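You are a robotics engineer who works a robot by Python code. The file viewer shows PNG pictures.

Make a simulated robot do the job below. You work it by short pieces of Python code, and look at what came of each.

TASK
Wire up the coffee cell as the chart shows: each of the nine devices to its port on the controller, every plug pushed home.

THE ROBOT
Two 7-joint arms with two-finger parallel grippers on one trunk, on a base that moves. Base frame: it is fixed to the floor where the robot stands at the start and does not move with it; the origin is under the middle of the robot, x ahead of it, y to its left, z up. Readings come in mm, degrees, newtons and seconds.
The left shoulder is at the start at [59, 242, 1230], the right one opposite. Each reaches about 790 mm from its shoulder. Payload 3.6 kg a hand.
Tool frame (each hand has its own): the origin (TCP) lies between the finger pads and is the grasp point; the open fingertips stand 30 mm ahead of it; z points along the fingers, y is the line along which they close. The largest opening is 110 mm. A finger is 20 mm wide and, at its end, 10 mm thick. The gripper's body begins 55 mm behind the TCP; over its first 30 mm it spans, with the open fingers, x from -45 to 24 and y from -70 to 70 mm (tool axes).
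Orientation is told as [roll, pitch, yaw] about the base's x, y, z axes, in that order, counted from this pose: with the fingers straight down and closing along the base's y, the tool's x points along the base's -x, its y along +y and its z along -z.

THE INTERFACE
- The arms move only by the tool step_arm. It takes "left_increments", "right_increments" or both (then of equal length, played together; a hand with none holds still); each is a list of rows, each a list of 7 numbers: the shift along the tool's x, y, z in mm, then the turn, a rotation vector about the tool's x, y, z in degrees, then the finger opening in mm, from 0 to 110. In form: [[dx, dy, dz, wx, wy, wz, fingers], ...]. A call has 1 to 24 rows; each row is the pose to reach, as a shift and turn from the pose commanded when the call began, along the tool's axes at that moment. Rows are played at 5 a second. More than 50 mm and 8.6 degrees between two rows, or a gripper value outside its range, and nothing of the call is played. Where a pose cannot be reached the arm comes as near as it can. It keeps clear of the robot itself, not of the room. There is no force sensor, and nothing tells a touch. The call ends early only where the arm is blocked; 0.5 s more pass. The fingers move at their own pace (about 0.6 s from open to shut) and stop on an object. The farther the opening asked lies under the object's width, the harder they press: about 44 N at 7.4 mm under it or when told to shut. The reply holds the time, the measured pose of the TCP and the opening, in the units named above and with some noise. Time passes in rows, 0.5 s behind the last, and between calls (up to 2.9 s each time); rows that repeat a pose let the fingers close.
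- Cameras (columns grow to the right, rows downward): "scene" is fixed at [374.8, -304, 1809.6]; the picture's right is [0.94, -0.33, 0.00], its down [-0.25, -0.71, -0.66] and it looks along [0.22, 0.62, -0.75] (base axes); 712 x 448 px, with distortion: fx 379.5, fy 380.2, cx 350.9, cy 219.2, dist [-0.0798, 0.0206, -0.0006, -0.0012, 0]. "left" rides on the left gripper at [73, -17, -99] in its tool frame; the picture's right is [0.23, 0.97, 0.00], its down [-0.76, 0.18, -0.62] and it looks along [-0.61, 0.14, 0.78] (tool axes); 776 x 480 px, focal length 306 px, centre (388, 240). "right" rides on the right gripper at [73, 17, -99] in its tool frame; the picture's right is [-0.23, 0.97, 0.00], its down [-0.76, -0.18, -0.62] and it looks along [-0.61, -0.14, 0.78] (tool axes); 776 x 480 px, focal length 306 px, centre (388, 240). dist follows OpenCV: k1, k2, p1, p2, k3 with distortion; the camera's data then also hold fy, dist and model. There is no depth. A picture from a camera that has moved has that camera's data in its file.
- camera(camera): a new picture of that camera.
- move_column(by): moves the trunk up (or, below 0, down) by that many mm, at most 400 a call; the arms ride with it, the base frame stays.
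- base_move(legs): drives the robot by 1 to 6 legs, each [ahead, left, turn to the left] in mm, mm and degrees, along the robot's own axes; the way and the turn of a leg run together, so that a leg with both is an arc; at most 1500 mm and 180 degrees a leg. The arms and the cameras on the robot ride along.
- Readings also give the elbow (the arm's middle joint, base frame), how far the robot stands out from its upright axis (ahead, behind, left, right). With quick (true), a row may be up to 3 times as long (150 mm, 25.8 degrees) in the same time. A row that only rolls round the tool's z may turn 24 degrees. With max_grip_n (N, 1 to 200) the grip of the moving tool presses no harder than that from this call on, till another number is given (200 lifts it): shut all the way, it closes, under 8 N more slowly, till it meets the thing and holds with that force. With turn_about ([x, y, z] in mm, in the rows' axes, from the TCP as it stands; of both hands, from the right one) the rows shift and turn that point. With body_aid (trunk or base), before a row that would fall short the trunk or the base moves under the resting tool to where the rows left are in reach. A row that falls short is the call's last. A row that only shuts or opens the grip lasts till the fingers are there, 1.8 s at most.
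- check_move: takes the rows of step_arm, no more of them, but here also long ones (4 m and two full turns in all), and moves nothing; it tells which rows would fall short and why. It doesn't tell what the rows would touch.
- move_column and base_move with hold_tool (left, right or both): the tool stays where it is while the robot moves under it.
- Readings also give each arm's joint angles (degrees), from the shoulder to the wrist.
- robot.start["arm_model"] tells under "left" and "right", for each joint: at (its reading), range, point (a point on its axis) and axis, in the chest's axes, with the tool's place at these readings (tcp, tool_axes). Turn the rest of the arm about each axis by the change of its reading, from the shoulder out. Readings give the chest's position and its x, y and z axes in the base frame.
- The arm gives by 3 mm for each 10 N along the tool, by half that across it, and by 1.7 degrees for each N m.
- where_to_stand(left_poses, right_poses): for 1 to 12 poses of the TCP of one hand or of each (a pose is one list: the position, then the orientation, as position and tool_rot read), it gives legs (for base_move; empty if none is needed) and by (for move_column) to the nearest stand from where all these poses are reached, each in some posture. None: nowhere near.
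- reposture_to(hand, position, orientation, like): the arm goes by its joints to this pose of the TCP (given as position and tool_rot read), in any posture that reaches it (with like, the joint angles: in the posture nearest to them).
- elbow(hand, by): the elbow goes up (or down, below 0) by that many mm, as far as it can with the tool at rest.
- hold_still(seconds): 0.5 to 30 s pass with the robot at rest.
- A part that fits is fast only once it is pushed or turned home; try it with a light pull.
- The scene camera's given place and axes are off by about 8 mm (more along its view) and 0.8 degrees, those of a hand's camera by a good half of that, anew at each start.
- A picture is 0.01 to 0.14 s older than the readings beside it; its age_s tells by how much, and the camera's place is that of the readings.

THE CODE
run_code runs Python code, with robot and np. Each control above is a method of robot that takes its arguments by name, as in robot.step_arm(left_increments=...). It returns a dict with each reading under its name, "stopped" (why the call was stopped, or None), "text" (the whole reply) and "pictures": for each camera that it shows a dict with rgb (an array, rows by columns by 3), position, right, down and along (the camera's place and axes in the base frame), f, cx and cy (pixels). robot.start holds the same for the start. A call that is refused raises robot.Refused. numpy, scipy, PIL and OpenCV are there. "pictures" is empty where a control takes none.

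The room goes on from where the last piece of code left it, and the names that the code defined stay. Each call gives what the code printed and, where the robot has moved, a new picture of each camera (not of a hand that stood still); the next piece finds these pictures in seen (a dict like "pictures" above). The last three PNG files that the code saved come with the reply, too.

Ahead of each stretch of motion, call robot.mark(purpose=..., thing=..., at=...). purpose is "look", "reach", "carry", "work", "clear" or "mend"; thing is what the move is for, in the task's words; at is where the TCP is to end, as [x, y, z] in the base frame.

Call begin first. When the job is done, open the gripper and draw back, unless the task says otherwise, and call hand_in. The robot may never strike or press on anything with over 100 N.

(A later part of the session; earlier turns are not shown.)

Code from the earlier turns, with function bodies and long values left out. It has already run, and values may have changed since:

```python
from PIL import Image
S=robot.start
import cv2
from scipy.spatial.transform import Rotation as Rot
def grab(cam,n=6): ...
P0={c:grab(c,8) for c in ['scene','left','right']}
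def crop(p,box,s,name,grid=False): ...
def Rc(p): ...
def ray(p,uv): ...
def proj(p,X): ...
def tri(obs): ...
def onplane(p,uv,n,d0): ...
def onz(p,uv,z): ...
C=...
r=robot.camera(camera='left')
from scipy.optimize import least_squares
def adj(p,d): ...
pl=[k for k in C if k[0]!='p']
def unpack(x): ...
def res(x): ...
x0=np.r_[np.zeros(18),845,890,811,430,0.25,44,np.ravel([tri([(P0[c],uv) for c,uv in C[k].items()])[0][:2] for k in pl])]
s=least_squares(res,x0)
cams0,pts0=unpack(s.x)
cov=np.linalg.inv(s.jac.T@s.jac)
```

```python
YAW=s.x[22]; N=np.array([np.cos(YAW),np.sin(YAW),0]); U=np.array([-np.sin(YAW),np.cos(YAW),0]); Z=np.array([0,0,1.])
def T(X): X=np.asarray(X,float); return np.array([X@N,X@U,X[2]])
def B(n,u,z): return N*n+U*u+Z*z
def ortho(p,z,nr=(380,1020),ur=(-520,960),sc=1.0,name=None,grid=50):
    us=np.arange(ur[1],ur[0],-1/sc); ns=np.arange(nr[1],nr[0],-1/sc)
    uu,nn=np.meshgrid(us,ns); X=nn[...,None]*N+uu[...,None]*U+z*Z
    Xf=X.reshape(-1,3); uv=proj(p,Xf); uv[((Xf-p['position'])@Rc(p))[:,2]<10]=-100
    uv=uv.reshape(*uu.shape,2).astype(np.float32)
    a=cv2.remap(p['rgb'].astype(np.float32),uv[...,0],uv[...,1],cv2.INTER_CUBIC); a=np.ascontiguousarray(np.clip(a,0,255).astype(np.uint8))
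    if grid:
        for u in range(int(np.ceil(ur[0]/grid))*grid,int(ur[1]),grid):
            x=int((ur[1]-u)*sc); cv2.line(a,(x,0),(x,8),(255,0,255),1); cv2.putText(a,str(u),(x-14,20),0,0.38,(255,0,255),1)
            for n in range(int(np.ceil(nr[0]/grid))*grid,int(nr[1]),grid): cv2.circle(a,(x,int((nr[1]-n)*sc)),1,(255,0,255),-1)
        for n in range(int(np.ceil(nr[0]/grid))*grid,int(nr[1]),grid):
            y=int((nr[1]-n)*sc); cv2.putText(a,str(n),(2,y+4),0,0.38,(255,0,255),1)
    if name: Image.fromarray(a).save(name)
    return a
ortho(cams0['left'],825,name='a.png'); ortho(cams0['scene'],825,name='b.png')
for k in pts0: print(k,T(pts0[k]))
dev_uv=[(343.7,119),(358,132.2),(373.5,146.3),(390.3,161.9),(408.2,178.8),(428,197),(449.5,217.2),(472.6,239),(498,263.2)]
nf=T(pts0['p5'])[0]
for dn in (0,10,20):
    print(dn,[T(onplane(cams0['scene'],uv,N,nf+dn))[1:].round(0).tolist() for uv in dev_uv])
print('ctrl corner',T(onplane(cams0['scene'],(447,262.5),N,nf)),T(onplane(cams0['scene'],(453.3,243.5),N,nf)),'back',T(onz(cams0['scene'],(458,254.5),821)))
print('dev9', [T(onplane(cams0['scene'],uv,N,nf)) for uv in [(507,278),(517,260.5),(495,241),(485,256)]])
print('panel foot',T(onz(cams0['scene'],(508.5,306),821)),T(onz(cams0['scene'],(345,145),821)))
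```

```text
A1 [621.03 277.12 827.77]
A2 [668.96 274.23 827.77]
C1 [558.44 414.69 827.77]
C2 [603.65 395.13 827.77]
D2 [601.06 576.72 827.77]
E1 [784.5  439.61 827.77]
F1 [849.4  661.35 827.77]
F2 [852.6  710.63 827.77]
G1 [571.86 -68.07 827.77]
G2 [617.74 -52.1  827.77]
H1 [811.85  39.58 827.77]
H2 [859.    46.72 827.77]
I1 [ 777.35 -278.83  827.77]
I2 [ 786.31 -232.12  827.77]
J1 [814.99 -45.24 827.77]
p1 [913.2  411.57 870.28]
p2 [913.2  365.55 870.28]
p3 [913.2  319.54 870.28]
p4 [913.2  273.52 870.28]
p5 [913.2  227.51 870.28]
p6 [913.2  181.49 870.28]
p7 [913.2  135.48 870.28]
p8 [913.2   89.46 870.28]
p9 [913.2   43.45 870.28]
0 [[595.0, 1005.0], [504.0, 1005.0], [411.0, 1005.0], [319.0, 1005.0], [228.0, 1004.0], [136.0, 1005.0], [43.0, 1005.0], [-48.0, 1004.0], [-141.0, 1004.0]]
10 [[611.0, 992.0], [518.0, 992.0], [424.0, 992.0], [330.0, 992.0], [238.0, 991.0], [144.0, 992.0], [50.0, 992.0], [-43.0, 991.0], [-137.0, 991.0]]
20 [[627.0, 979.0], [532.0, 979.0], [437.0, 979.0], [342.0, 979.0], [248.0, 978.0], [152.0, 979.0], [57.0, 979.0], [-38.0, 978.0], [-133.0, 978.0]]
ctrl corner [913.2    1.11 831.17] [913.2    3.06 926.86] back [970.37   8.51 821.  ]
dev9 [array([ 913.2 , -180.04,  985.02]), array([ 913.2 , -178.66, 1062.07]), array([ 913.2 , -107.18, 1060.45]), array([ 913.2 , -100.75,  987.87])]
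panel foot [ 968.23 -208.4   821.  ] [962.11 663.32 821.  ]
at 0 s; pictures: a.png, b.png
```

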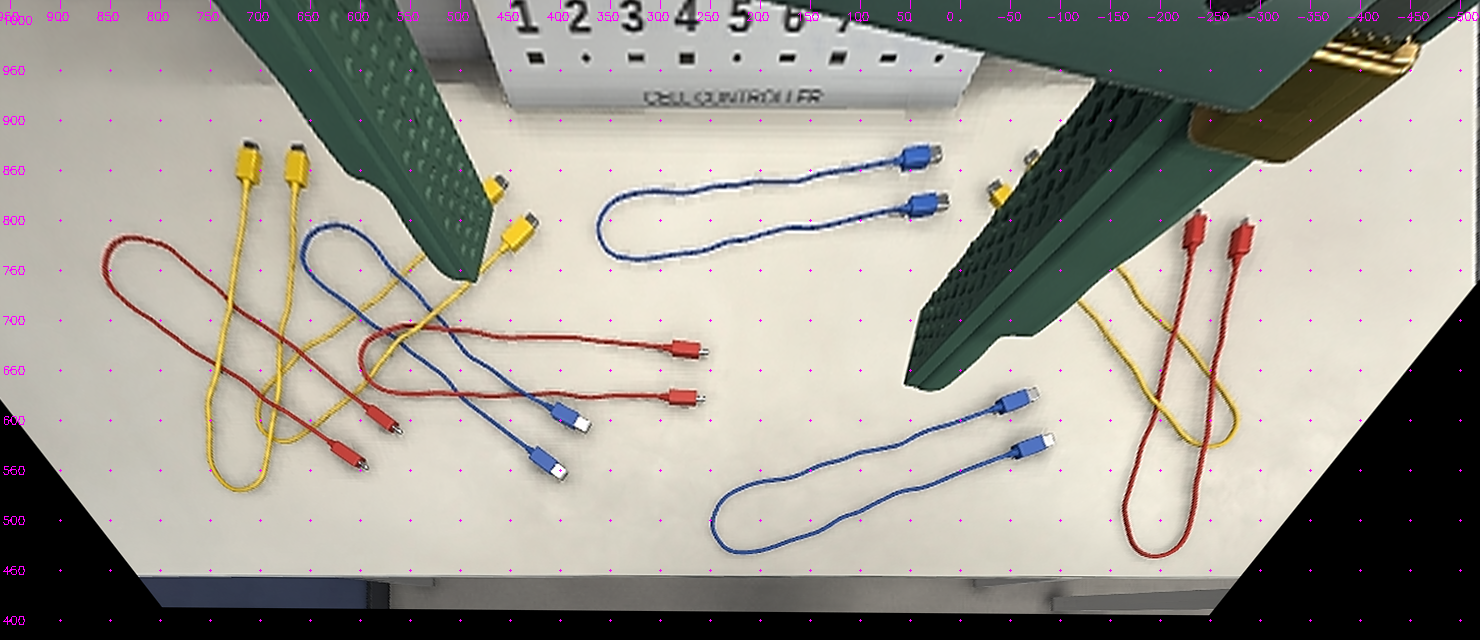

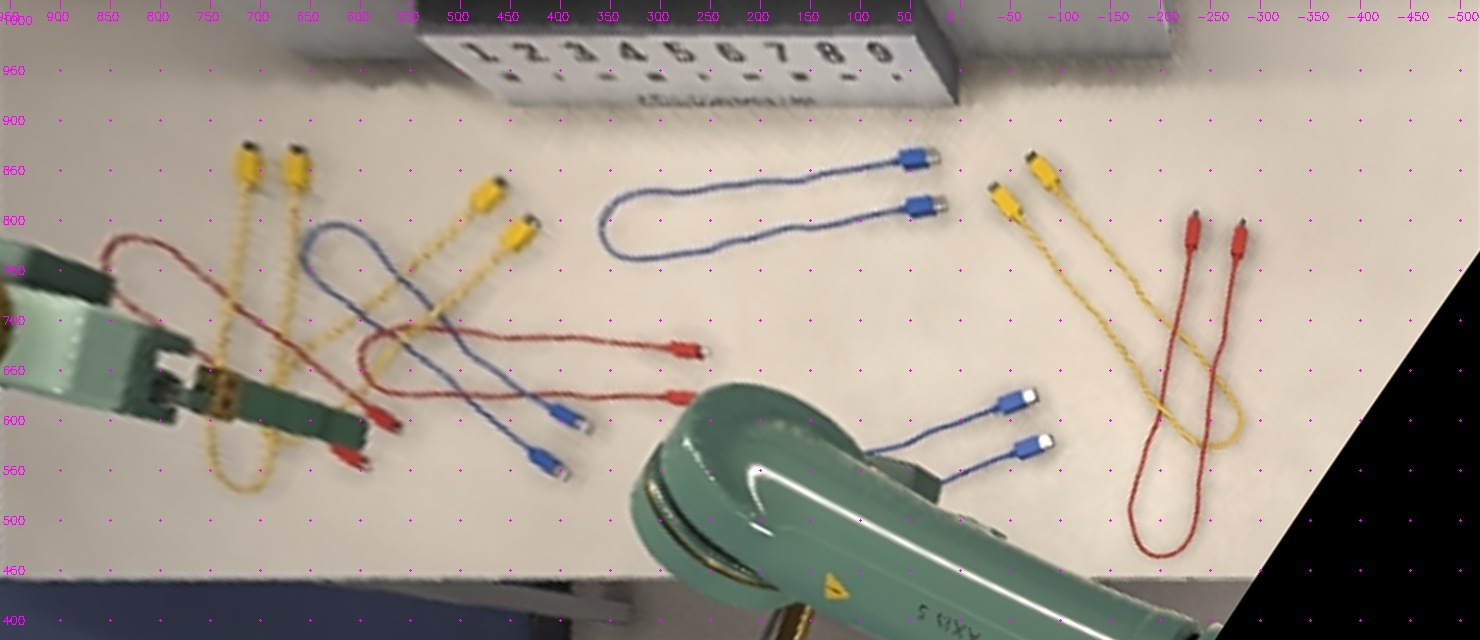

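```python
R0=np.diag([-1.,1,-1])
def rpy2R(r): return Rot.from_euler('xyz',r,degrees=True).as_matrix()@R0
def R2rpy(R): return Rot.from_matrix(R@R0.T).as_euler('xyz',degrees=True)
def toolR(yawT,tilt,roll=0):
    # yawT: plug direction in the table frame (deg); tilt: fingers lean forward from straight down
    return Rot.from_euler('z',yawT+np.degrees(YAW),degrees=True).as_matrix()@Rot.from_euler('x',roll,degrees=True).as_matrix()@Rot.from_euler('y',-tilt,degrees=True).as_matrix()@R0
def pose(n,u,z,yawT,tilt): return list(np.r_[B(n,u,z),R2rpy(toolR(yawT,tilt))].round(1))
print(toolR(0,30),R2rpy(toolR(0,30)))
for tilt in (25,35,45):
    Lp=[pose(880,u,890,0,tilt) for u in (411,227)]+[pose(880,u,1025,0,tilt) for u in (595,227)]+[pose(849,711,845,0,tilt),pose(558,415,845,-130,tilt),pose(565,613,845,-130,tilt),pose(621,277,845,-90,tilt)]
    Rp=[pose(880,u,890,0,tilt) for u in (43,181)]+[pose(880,u,1025,0,tilt) for u in (-140,135)]+[pose(777,-279,845,0,tilt),pose(815,-45,845,38,tilt)]
    for a in (dict(left_poses=Lp),dict(right_poses=Rp),dict(left_poses=Lp,right_poses=Rp)):
        try: print(tilt,list(a),robot.where_to_stand(**a)['text'])
        except Exception as e: print(e)
```

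```text
[[-0.84 -0.23  0.49]
 [-0.2   0.97  0.12]
 [-0.5   0.   -0.87]] [  0.   -30.    13.37]
25 ['left_poses'] legs: [[300.0, 300.0, 0.0]]
by: 0.0
25 ['right_poses'] legs: [[300.0, 300.0, 0.0], [0.0, 0.0, 15.0]]
by: 0.0
25 ['left_poses', 'right_poses'] legs: [[300.0, 300.0, 0.0]]
by: 0.0
35 ['left_poses'] legs: [[225.0, 225.0, 0.0]]
by: -100.0
35 ['right_poses'] legs: [[300.0, 300.0, 0.0]]
by: 0.0
35 ['left_poses', 'right_poses'] legs: [[300.0, 300.0, 0.0]]
by: 0.0
45 ['left_poses'] legs: [[225.0, 225.0, 0.0]]
by: -100.0
45 ['right_poses'] legs: [[300.0, 300.0, 0.0]]
by: 0.0
45 ['left_poses', 'right_poses'] legs: [[300.0, 300.0, 0.0]]
by: 0.0
at 0 s; pictures: scene
```

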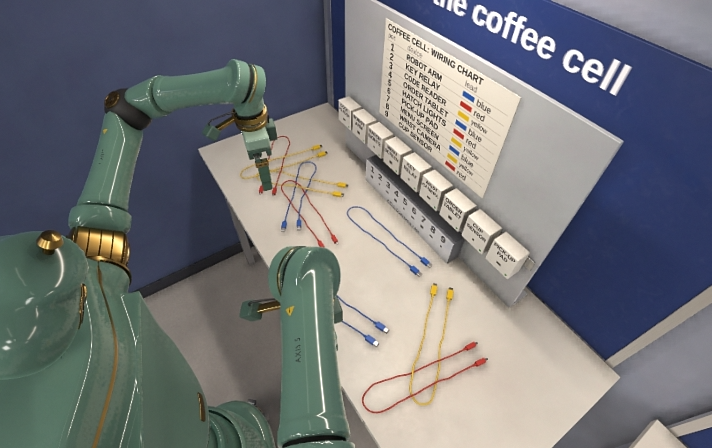

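```python
a=crop(P0['scene'],(0,220,360,448),4,None,20)
a=(255*(a/255.)**0.7).astype(np.uint8)
def mark_pts(a,p,box,s,Xs,col=(255,255,0)):
    for X in Xs:
        u,v=proj(p,X); cv2.circle(a,(int((u-box[0]+.5)*s),int((v-box[1]+.5)*s)),3,col,-1)
for z,c in ((300,(255,0,0)),(600,(255,255,0)),(820,(0,255,255)),(1200,(255,255,255))):
    mark_pts(a,cams0['scene'],(0,220),4,[[x,0,z] for x in range(0,401,100)],c)
Image.fromarray(a).save('a.png')
for L in ([pose(880,u,890,0,35) for u in (411,227)],[pose(880,u,1025,0,35) for u in (595,227)],[pose(1000,400,900,0,35)],[pose(1100,400,900,0,35)],[pose(1200,400,900,0,35)]):
    print(robot.where_to_stand(left_poses=L)['text'])
```

```text
legs: [[150.0, 150.0, 0.0]]
by: -100.0
legs: [[225.0, 225.0, 0.0]]
by: 0.0
legs: [[300.0, 75.0, 0.0]]
by: -100.0
legs: [[300.0, 225.0, 0.0], [0.0, 0.0, -30.0]]
by: 0.0
legs: [[225.0, 450.0, 0.0], [0.0, 0.0, -60.0]]
by: -100.0
at 0 s; pictures: scene, a.png
```

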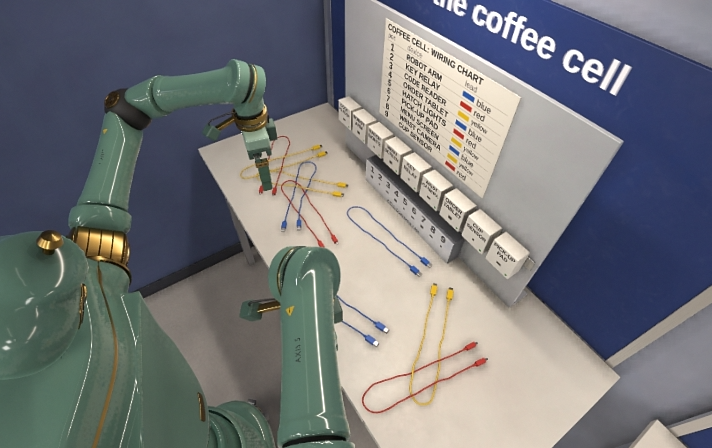

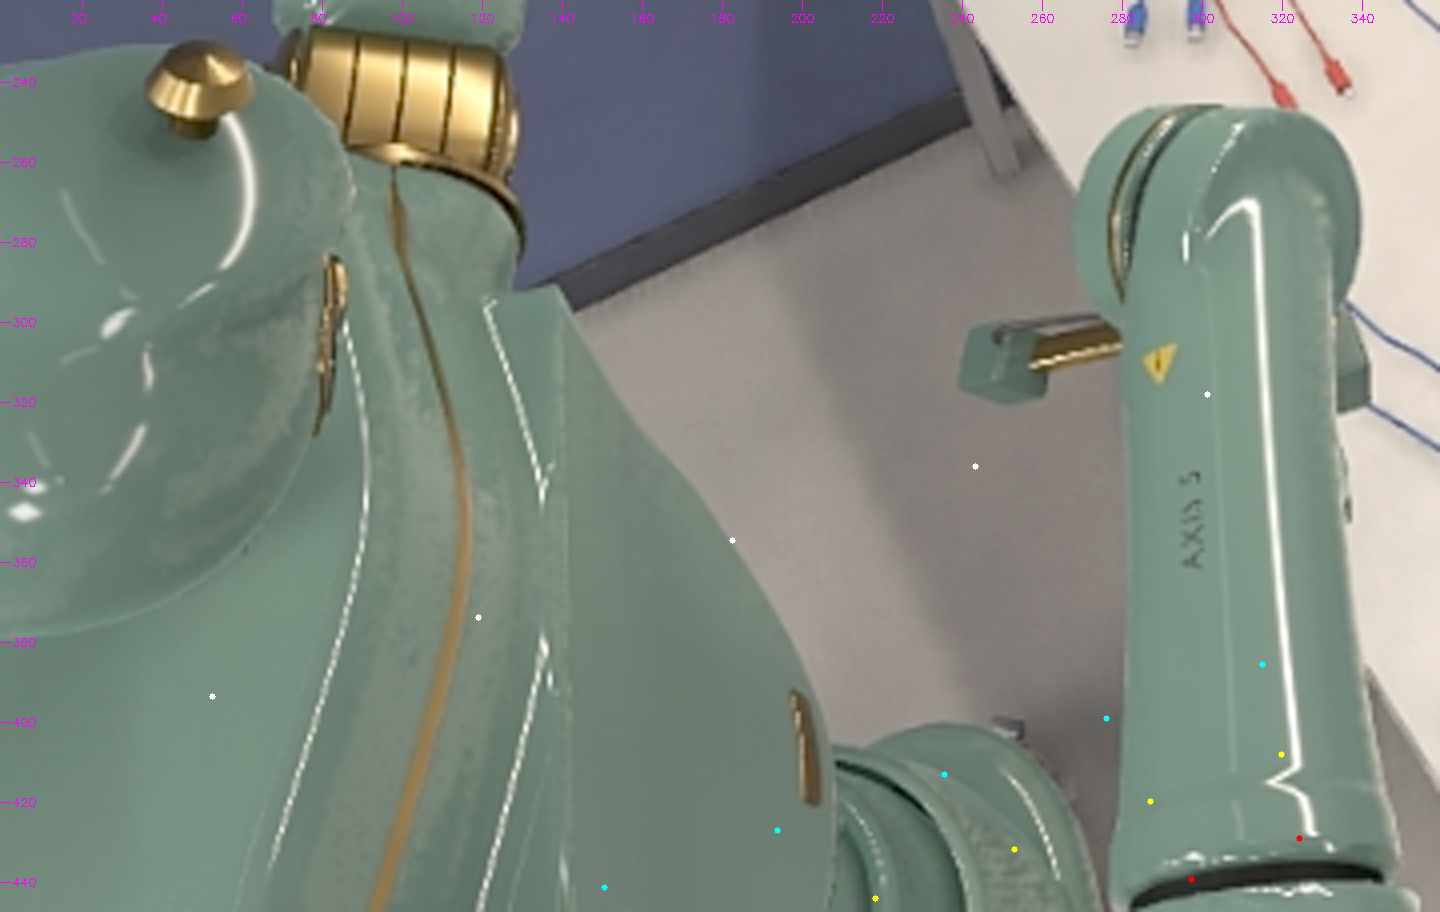

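```python
AM=S['arm_model']
def rotm(a,t):
    K=np.array([[0,-a[2],a[1]],[a[2],0,-a[0]],[-a[1],a[0],0]]); return np.eye(3)+np.sin(t)*K+(1-np.cos(t))*K@K
ARM={h:dict(at=np.array(m['at']),rng=np.array(m['range']),pt=np.array(m['point']),ax=np.array([np.array(a)/np.linalg.norm(a) for a in m['axis']]),tcp=np.array(m['tcp']),R=np.array(m['tool_axes']).T) for h,m in AM.items()}
def fk(h,q):
    m=ARM[h]; R=np.eye(3); t=np.zeros(3); P=[];A=[]
    for i in range(7):
        P.append(R@m['pt'][i]+t); A.append(R@m['ax'][i])
        Ri=rotm(m['ax'][i],np.radians(q[i]-m['at'][i])); t=t+R@(m['pt'][i]-Ri@m['pt'][i]); R=R@Ri
    return R@m['tcp']+t,R@m['R'],np.array(P),np.array(A)
def rv(R): return cv2.Rodrigues(np.ascontiguousarray(R))[0].ravel()
def ik(h,p,R,q0,it=60,center=0.3):
    q=np.array(q0,float); lo,hi=ARM[h]['rng'].T; mid=(lo+hi)/2; hw=(hi-lo)/2
    for k in range(it):
        x,Rx,P,A=fk(h,q); e=np.r_[(p-x)/300,rv(R@Rx.T)]
        J=np.r_[np.cross(A,x-P).T/300,A.T]
        Ji=J.T@np.linalg.inv(J@J.T+1e-3*np.eye(6)); dq=Ji@e
        if k<it-10: dq+=(np.eye(7)-Ji@J)@(-center*((q-mid)/hw)**5)
        dq*=min(1,0.25/max(1e-9,abs(dq).max())); q=np.clip(q+np.degrees(dq),lo,hi)
    x,Rx,P,A=fk(h,q)
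    return q,np.linalg.norm(p-x)+np.degrees(np.linalg.norm(rv(R@Rx.T))),np.minimum(q-lo,hi-q).min(),P
def chest_at(n0,u0,hd=0,dz=0,dx=0,pitch=6.3):
    Rz=Rot.from_euler('z',hd+np.degrees(YAW),degrees=True).as_matrix()
    return B(n0,u0,0)+Rz@np.array([41+dx,0,1233+dz]),Rz@Rot.from_euler('y',pitch,degrees=True).as_matrix()
def test(h,ch,n,u,z,yw,tilt,q0=None):
    c,Rch=ch; p=Rch.T@(B(n,u,z)-c); R=Rch.T@toolR(yw,tilt)
    q,e,m,P=ik(h,p,R,ARM[h]['at'] if q0 is None else q0)
    return q,e,m,T(c+Rch@P[3])
PL=dict(A=(621,290,850,-90),C=(565,425,850,-130),D=(575,622,850,-130),E=(812,482,850,-45),F=(840,711,850,0),G=(570,-55,850,-72),H=(857,58,850,-82),p1=(880,411,893,0),p7=(880,135,893,0),p8=(880,89,893,0),d1=(880,595,1028,0),d7=(880,43,1028,0))
PR=dict(I=(765,-279,850,-5),J=(805,-53,850,38),G=(570,-55,850,-72),H=(857,58,850,-82),p9=(880,43,893,0),p6=(880,181,893,0),p4=(880,273,893,0),d9=(880,-140,1028,0),d6=(880,135,1028,0))
for st in [(300,160,0,0),(280,160,0,-100)]:
    ch=chest_at(*st); print(st)
    for h,D in (('left',PL),('right',PR)):
        for k,v in D.items():
            q,e,m,el=test(h,ch,*v,30); print(h,k,q.round(0),round(e,1),round(m),el.round(0))
for uv in [(276.5,138),(273,120),(270.5,154),(249,158),(242,132),(271,188),(263,190)]:
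    print(uv,[ (onplane(cams0['scene'],uv,[0,1,0],y)-np.array([408,376.5,1248.5])).round(0) for y in (376.5-70,376.5-30,376.5)])
```

```text
(300, 160, 0, 0)
left A [ 48.  55. -80. 123.  80. -62. -10.] 0.0 21 [ 500.  639. 1081.]
left C [ 48.  71. -79. 119. 112. -76. -70.] 0.0 25 [ 448.  688. 1140.]
left D [  45.   84.  -76.   93.  134.  -85. -108.] 0.0 30 [ 405.  709. 1188.]
left E [ 54.  60. -72.  90.  94. -49.  -9.] 0.0 54 [ 498.  659. 1118.]
left F [ 53.  65. -68.  64.  95. -43.   8.] 0.0 62 [ 483.  672. 1132.]
left G [ 43.  -9. -87.  91.  50. -85.  48.] 0.0 14 [543. 324. 988.]
left H [ 65.  -8. -69.  39.  91. -68. -27.] 0.0 15 [ 626.  331. 1081.]
left p1 [ 64.  44. -75.  92.  63. -74.  75.] 0.0 52 [ 570.  598. 1106.]
left p7 [ 67.   2. -79.  68.  58. -90.  95.] 0.0 25 [ 636.  382. 1084.]
left p8 [ 68.  -7. -80.  57.  57. -87.  94.] 0.0 16 [ 633.  333. 1093.]
left d1 [ 78.  66. -73.  89.  91. -74.  46.] 0.0 55 [ 507.  676. 1192.]
left d7 [ 87. -13. -84.  56.  80. -98. 100.] 0.0 10 [ 654.  301. 1188.]
right I [  64.   75.  -94.  102. -148.   44. -134.] 0.0 16 [ 451. -376. 1172.]
right J [  90.   47. -123.  100. -134.   32. -149.] 0.0 23 [ 588. -293. 1190.]
right G [  95.   15. -143.  130. -151.   98.  -12.] 0.0 4 [ 665. -148. 1201.]
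right H [  84.   -6. -121.   43. -130.   99.  -72.] 0.0 17 [ 657.  -24. 1149.]
right p9 [  94.   21. -120.   87. -142.   61. -109.] 0.0 22 [ 660. -171. 1206.]
right p6 [  92.   -2. -120.   69. -135.   64. -109.] 0.0 21 [ 669.  -46. 1195.]
right p4 [  85.  -20. -116.   43. -131.   67. -120.] 0.0 3 [ 638.   48. 1164.]
right d9 [ 108.   53. -113.  100. -128.   65. -142.] 0.0 30 [ 566. -316. 1263.]
right d6 [ 110.   10. -117.   86. -126.   71. -115.] 0.0 30 [ 666. -108. 1295.]
(280, 160, 0, -100)
left A [ 64.  58. -79. 131.  96. -71.  -2.] 0.0 13 [ 506.  650. 1035.]
left C [ 65.  77. -80. 126. 128. -88. -61.] 0.0 18 [ 429.  698. 1083.]
left D [  65.   90.  -81.  100.  144. -103.  -94.] 0.0 20 [ 367.  714. 1120.]
left E [ 65.  64. -70.  96. 102. -63.  -1.] 0.0 48 [ 485.  669. 1056.]
left F [ 66.  69. -69.  71.  98. -58.  16.] 0.0 66 [ 462.  684. 1071.]
left G [ 65. -10. -90.  99.  70. -90.  62.] 0.0 13 [599. 316. 977.]
left H [ 74.  -5. -67.  47.  97. -79. -16.] 0.0 18 [ 629.  346. 1023.]
left p1 [ 78.  45. -77.  94.  78. -84.  75.] 0.0 50 [ 569.  604. 1061.]
left p7 [ 82.   3. -82.  71.  75. -96.  98.] 0.0 26 [ 644.  388. 1056.]
left p8 [ 82.  -6. -82.  60.  74. -95.  96.] 0.0 17 [ 639.  339. 1060.]
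left d1 [ 91.  62. -71.  83. 102. -90.  47.] 0.0 61 [ 512.  664. 1125.]
left d7 [ 100.  -17.  -82.   46.   92. -101.   94.] 0.0 6 [ 630.  285. 1155.]
right I [  83.   80.  -97.  109. -137.   57. -148.] 0.0 24 [ 421. -384. 1108.]
right J [ 105.   50. -124.  106. -117.   40. -163.] 0.0 9 [ 561. -304. 1149.]
right G [ 111.   22. -134.  140. -138.  102.  -22.] 0.0 4 [ 633. -178. 1187.]
right H [  97.   -4. -121.   51. -125.  107.  -77.] 0.0 19 [ 650.  -37. 1118.]
right p9 [ 106.   23. -118.   89. -130.   66. -120.] 0.0 29 [ 636. -179. 1168.]
right p6 [ 104.   -0. -116.   71. -125.   70. -118.] 0.0 23 [ 651.  -55. 1158.]
right p4 [  98.  -18. -112.   47. -124.   74. -127.] 0.0 5 [ 629.   39. 1127.]
right d9 [ 119.   50. -112.   94. -118.   75. -155.] 0.0 17 [ 547. -304. 1208.]
right d6 [ 119.    9. -112.   80. -115.   78. -130.] 0.0 32 [ 633. -106. 1241.]
(276.5, 138) [array([ 38., -70.,  98.]), array([ 42., -30.,  68.]), array([46., -0., 46.])]
(273, 120) [array([ 37., -70., 140.]), array([ 41., -30., 113.]), array([45., -0., 92.])]
(270.5, 154) [array([ 21., -70.,  63.]), array([ 24., -30.,  31.]), array([27., -0.,  6.])]
(249, 158) [array([-22., -70.,  65.]), array([-21., -30.,  33.]), array([-21.,  -0.,   8.])]
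(242, 132) [array([-23., -70., 128.]), array([-23., -30., 100.]), array([-22.,  -0.,  78.])]
(271, 188) [array([  8., -70., -28.]), array([ 11., -30., -67.]), array([ 13.,  -0., -96.])]
(263, 190) [array([ -9., -70., -29.]), array([ -8., -30., -67.]), array([ -7.,  -0., -96.])]
at 0 s; pictures: none, as the robot has not moved
```

```python
tgt=B(298,150,0)[:2]; th=YAW
c,s_=np.cos(-th/2),np.sin(-th/2); leg=np.array([[c,-s_],[s_,c]])@tgt/(np.sin(th/2)/(th/2))
print(tgt,leg)
Rz=Rot.from_euler('z',YAW).as_matrix()
robot.mark(purpose='reach',thing='leads on the table',at=list((np.r_[tgt,0]+Rz@np.array([408,376.5,1248])).round(0)))
r=robot.base_move(legs=[[float(leg[0]),float(leg[1]),float(np.degrees(th))]])
print(r['text']); last=r
```

```text
[255.22 214.86] [279.14 184.1 ]
time_s: 4.3
left_position: [568.2, 671.5, 1246.1]
left_tool_rot: [-0.1, 0.0, 13.0]
left_width: 110.0
left_joint angles: [151.3, 63.6, -121.5, 101.2, 163.9, -131.7, 82.5]
left_elbow: [300.1, 745.1, 1351.3]
right_position: [663.7, 269.7, 1202.0]
right_tool_rot: [0.0, 0.2, 13.0]
right_width: 110.0
right_joint angles: [128.2, 18.3, -98.6, 98.3, -93.7, 106.6, -136.8]
right_elbow: [639.0, -20.1, 1386.1]
trunk travel left (down, up): [-346.0, 417.0]
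robot x, y, heading: [252.7, 213.6, 13.0]
stands out: [469.0, 324.0, 583.0, 372.0]
chest position: [294.5, 222.5, 1232.1]
chest axes: [[0.9684, 0.2238, -0.11], [-0.2251, 0.9743, 0.0], [0.1071, 0.0247, 0.9939]]
at 4 s; pictures: scene, right, left
```

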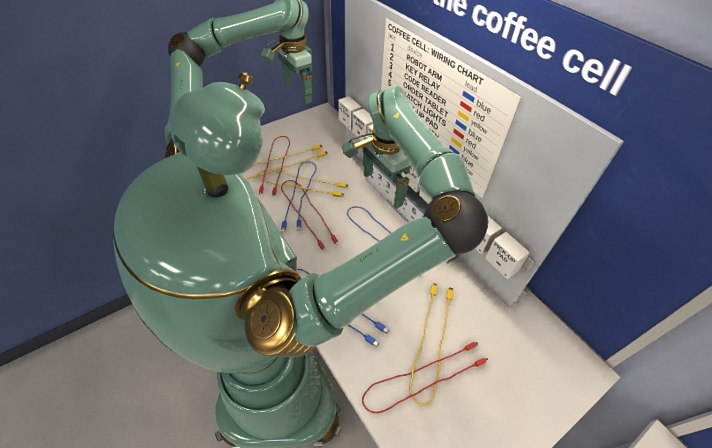

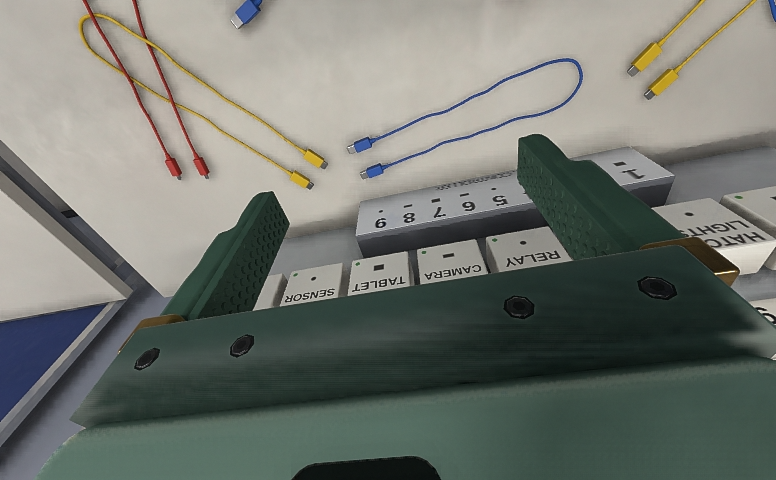

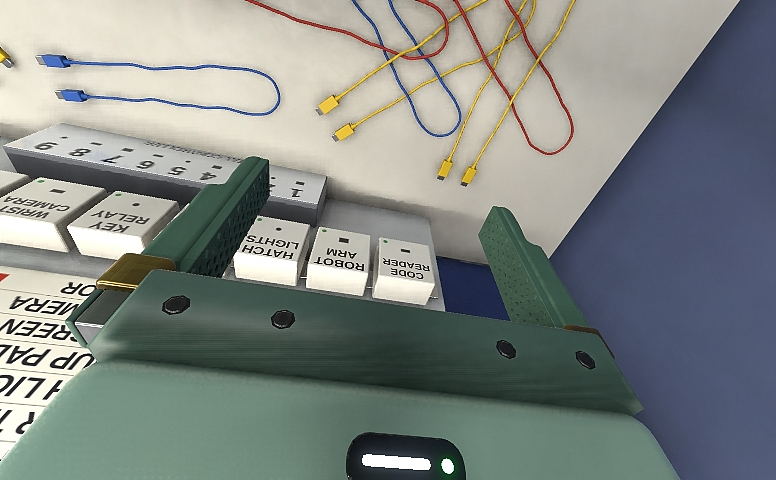

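```python
P1={c:grab(c,6) for c in ['scene','left','right']}
for h in ('left','right'):
    p=P1[h]; Rt=rpy2R(last[h+'_tool_rot']); print(h,Rt.T@(p['position']-np.array(last[h+'_position'])),np.round(Rt.T@Rc(p),4))
    p=P0[h]; Rt=rpy2R(S[h+'_tool_rot']); print(h,Rt.T@(p['position']-np.array(S[h+'_position'])),np.round(Rt.T@Rc(p),4))
crop(P1['left'],(0,30,480,300),3,'a.png',20)
crop(P1['right'],(270,20,760,310),3,'b.png',20)
```

```text
left [  73.01  -16.37 -100.37] [[ 0.23 -0.76 -0.61]
 [ 0.97  0.18  0.14]
 [-0.   -0.62  0.78]]
left [  72.31  -16.67 -100.87] [[ 0.23 -0.76 -0.61]
 [ 0.97  0.18  0.14]
 [ 0.   -0.62  0.78]]
right [ 73.84  16.86 -98.74] [[-0.23 -0.76 -0.61]
 [ 0.97 -0.18 -0.14]
 [ 0.   -0.63  0.78]]
right [ 73.    17.73 -98.93] [[-0.23 -0.76 -0.61]
 [ 0.97 -0.18 -0.14]
 [-0.   -0.62  0.78]]
at 4 s; pictures: a.png, b.png
```

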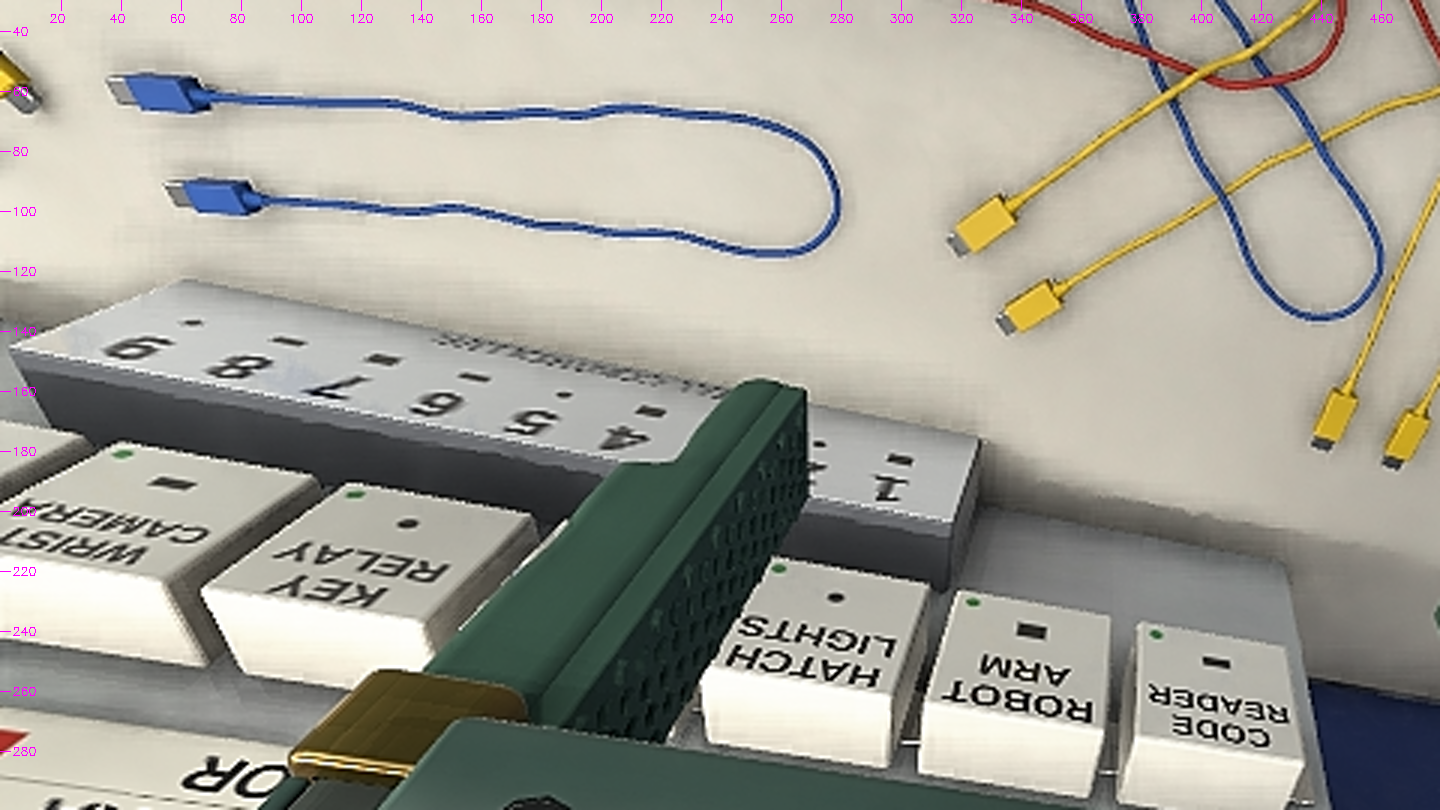

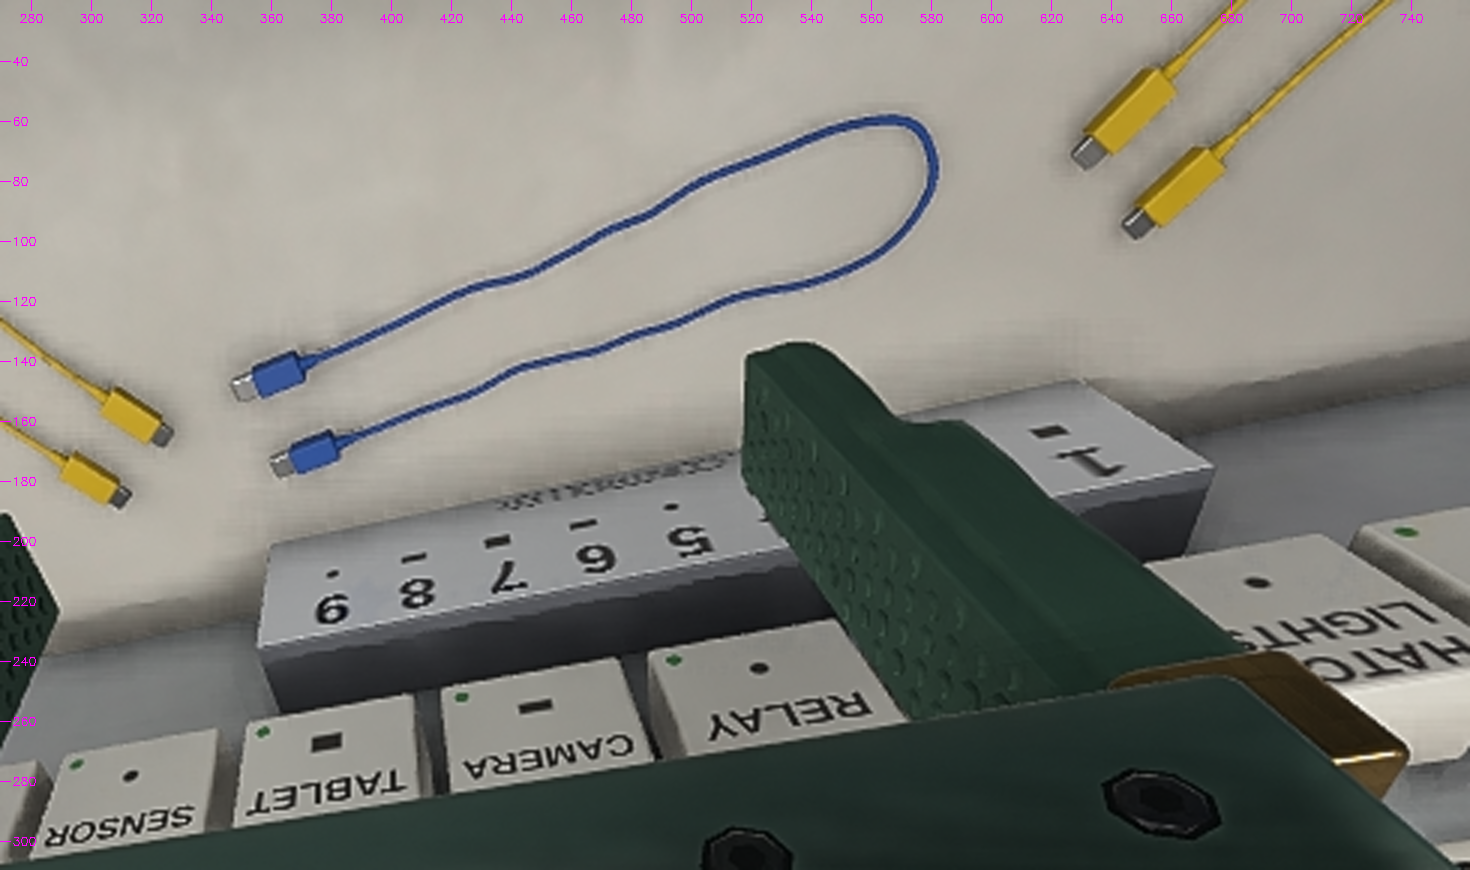

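```python
from scipy import ndimage as ndi
def blob(p,uv,rad=7,ch=None,minc=25):
    g=p['rgb'].astype(np.float32); g=g.mean(2) if ch is None else g[...,ch]
    x,y=int(round(uv[0])),int(round(uv[1])); x0,y0=max(0,x-rad),max(0,y-rad); w=g[y0:y+rad+1,x0:x+rad+1]
    w=cv2.resize(w,None,fx=4,fy=4,interpolation=cv2.INTER_LINEAR)
    cy,cx=int((uv[1]-y0+.5)*4),int((uv[0]-x0+.5)*4)
    sub=w[max(0,cy-7):cy+8,max(0,cx-7):cx+8]; j=np.unravel_index(sub.argmin(),sub.shape); j=(j[0]+max(0,cy-7),j[1]+max(0,cx-7))
    bg=np.percentile(w,65); dk=w[j]
    if bg-dk<minc: return None
    lab,_=ndi.label(w<(bg+dk)/2); m=lab==lab[j]
    if m[0].any() or m[-1].any() or m[:,0].any() or m[:,-1].any(): return None
    m2=ndi.binary_dilation(m,iterations=3); wt=np.clip((bg-w)/(bg-dk),0.1,0.85)-0.1; wt*=m2
    yy,xx=np.indices(w.shape); return np.array([(xx*wt).sum()/wt.sum()/4-0.375+x0,(yy*wt).sum()/wt.sum()/4-0.375+y0])
VIEWS=[]
def addview(cam,p,feats,refine=True,sig=0.3,rad=None):
    f={}
    for k,uv in feats.items():
        if refine and k[0] in 'pdl':
            b=blob(p,uv,rad or (4 if cam=='scene' else 10),ch=0 if k[0]=='l' else None)
            if b is None or np.linalg.norm(b-uv)>2.5: print('skip',cam,k); continue
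            f[k]=(b,sig)
        else: f[k]=(np.array(uv,float),0.7 if refine else sig)
    VIEWS.append(dict(cam=cam,p={k:v for k,v in p.items() if k!='rgb'},f=f))
fs={k:v['scene'] for k,v in C.items() if 'scene' in v}; fs.update({f'd{i+1}':uv for i,uv in enumerate(dev_uv)})
addview('scene',P0['scene'],fs)
addview('left',P0['left'],{k:v['left'] for k,v in C.items() if 'left' in v},rad=6)
addview('right',P0['right'],{k:v['right'] for k,v in C.items() if 'right' in v})
def fromcrop(box,s,d): return {k:(box[0]+v[0]/s-0.5,box[1]+v[1]/s-0.5) for k,v in d.items()}
addview('left',P1['left'],fromcrop((0,30),3,dict(p9=(192,322),p8=(288,341),p7=(383,359),p6=(474,377),p5=(564,394),p4=(652,411),p1=(900,460),d6=(172,483),d5=(408,523),d3=(836,597),d2=(1031,630),d1=(1216,662),l6=(123,454),l5=(355,494),l3=(779,568),l2=(973,602),l1=(1156,634),H1=(165,93),H2=(221,197),E1=(986,224),F1=(1337,413),F2=(1408,433))))
addview('right',P1['right'],fromcrop((270,20),3,dict(p9=(333,574),p8=(414,557),p7=(497,541),p6=(583,524),p5=(671,506),p1=(1049,431),d8=(130,775),d7=(327,741),d6=(535,705),d5=(759,668),d3=(1257,582),l8=(77,764),l7=(263,732),l6=(461,697),l5=(674,660),l2=(1406,532),H1=(279,374),H2=(315,452),E1=(1131,109),J1=(130,413))))
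CAMI={'scene':0,'left':1,'right':2}
def structure(g):
    yaw,nc,nd,uc,ud,pc,pd,zc,zd,lu,lz,zp=g[:12]
    n=np.array([np.cos(yaw),np.sin(yaw),0]);u=np.array([-np.sin(yaw),np.cos(yaw),0]); pts={}
    for j in range(1,10):
        pts[f'p{j}']=n*nc+u*(uc+pc*(5-j))+Z*zc; pts[f'd{j}']=n*nd+u*(ud+pd*(5-j))+Z*zd; pts[f'l{j}']=pts[f'd{j}']+u*lu+Z*lz
    return pts
G0=np.array([YAW,913,913,227.5,227.5,46,92,870,1005,-28,-18,828.])
XY0={k:pts0[k][:2] for k in pl}
def bundle(sp=0.5,sr=0.06,verbose=True):
    global CAL,GS,PTS,VD
    free=sorted({k for v in VIEWS for k in v['f'] if k[0] not in 'pdl'})
    nv=len(VIEWS); o=30+2*len(free)
    def unp(x):
        pts=structure(x[18:30]); pts.update({k:np.r_[x[30+2*i:32+2*i],x[29]] for i,k in enumerate(free)}); return pts
    def rs(x,ret=False):
        pts=unp(x); r=[]; per=[]
        for i,v in enumerate(VIEWS):
            ci=CAMI[v['cam']]; p=v['p']
            if ci: p=adj(p,x[o+6*i:o+6*i+6])
            p=adj(p,x[6*ci:6*ci+6]); ks=list(v['f'])
            e=np.atleast_2d(proj(p,np.array([pts[k] for k in ks])))-np.array([v['f'][k][0] for k in ks]); per.append(dict(zip(ks,e.round(1))))
            r.append((e/np.array([v['f'][k][1] for k in ks])[:,None]).ravel()); r.append(x[o+6*i:o+6*i+6]/np.array([sp]*3+[sr]*3))
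        r.append(x[:18]/np.array([5,5,8,.6,.6,.6]+[3,3,4,.4,.4,.4]*2))
        return per if ret else np.concatenate(r)
    x0=np.r_[CAL.ravel(),GS,np.ravel([XY0[k] for k in free]),np.zeros(6*nv)]
    s=least_squares(rs,x0,loss='soft_l1',f_scale=2.0,x_scale='jac'); CAL=s.x[:18].reshape(3,6); GS=s.x[18:30]; PTS=unp(s.x); VD=s.x[o:].reshape(-1,6)
    if verbose:
        sd=np.sqrt(np.diag(np.linalg.inv(s.jac.T@s.jac)))
        print('CAL\n',CAL,'\nsd\n',sd[:18].reshape(3,6),'\nyaw',np.degrees(GS[0]),np.degrees(sd[18]),GS[1:],'\n',sd[19:30],'rms',np.sqrt(np.mean(s.fun**2)))
        print(VD)
        for i,e in enumerate(rs(s.x,True)): print(i,{k:v.tolist() for k,v in e.items() if abs(v).max()>0.8})
CAL=s.x[:18].reshape(3,6).copy(); GS=G0.copy()
bundle()
```

```text
CAL
 [[-2.04 -0.28 10.1  -0.74  0.76  0.18]
 [ 2.4  -1.11 -5.45  0.13 -0.11  0.37]
 [-1.5   3.31  6.82 -0.15 -0.06 -0.05]] 
sd
 [[3.83 3.34 3.87 0.14 0.18 0.18]
 [2.18 2.23 3.42 0.17 0.12 0.13]
 [2.33 2.4  3.61 0.18 0.12 0.12]] 
yaw 13.183069086371253 0.15816888349168884 [ 909.98  910.41  231.58  231.69   45.89   91.83  869.68 1003.96  -30.37  -14.36  827.81] 
 [3.81 3.64 2.59 2.56 0.15 0.29 3.77 3.54 0.2  0.24 3.79] rms 0.40592713964425614
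[[-0.   -0.    0.   -0.   -0.    0.  ]
 [ 0.28 -0.16  0.05  0.03  0.04  0.  ]
 [-0.27  0.19  0.21 -0.03 -0.08  0.01]
 [-0.22  0.13 -0.13 -0.02 -0.04  0.01]
 [ 0.22 -0.11 -0.13  0.03  0.07 -0.01]]
0 {}
1 {'G1': [0.9, -0.4]}
2 {}
3 {}
4 {}
at 4 s; pictures: none, as the robot has not moved
```

```python
def gam(a,g=0.55): return (255*(np.clip(a,0,255)/255.)**g)
def cropg(p,box,s,grid=10,g=0.55): return crop(gam(p['rgb'],g),box,s,None,grid)
a=np.hstack([cropg(P1['left'],(200,145,290,245),8),cropg(P0['left'],(465,195,555,295),8)])
b=np.hstack([cropg(P0['right'],(215,180,305,280),8),cropg(P0['right'],(505,120,595,220),8)])
Image.fromarray(a).save('a.png'); Image.fromarray(b).save('b.png')
MR={'left':None,'right':None}; MT={'left':np.array([73,-17,-99.]),'right':np.array([73,17,-99.])}
for h in MR:
    MR[h]=Rot.from_matrix([rpy2R(r_[h+'_tool_rot']).T@Rc(p[h]) for r_,p in ((S,P0),(last,P1))]).mean().as_matrix(); print(np.round(MR[h],4).tolist())
def toolcam(h,cal=True):
    p=dict(position=MT[h],right=MR[h][:,0],down=MR[h][:,1],along=MR[h][:,2],f=306.2,cx=388.,cy=240.)
    return adj(p,CAL[CAMI[h]]) if cal else p
for h in MR:
    for cal in (False,True): print(h,cal,proj(toolcam(h,cal),[[10,-55,30],[-10,-55,30],[10,55,30],[-10,55,30]]).round(1).tolist())
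```

```text
[[0.2285, -0.7609, -0.6073], [0.9735, 0.1788, 0.1424], [0.0003, -0.6238, 0.7816]]
[[-0.227, -0.7614, -0.6073], [0.9739, -0.178, -0.1408], [-0.0009, -0.6234, 0.7819]]
left False [[270.4, 149.9], [270.6, 189.4], [502.3, 199.7], [485.0, 231.6]]
left True [[269.9, 157.5], [270.4, 195.0], [493.9, 203.3], [478.1, 234.0]]
right False [[273.2, 199.7], [290.5, 231.6], [505.2, 150.2], [504.9, 189.7]]
right True [[271.3, 189.8], [289.5, 223.8], [515.7, 136.6], [514.5, 179.2]]
at 4 s; pictures: a.png, b.png
```

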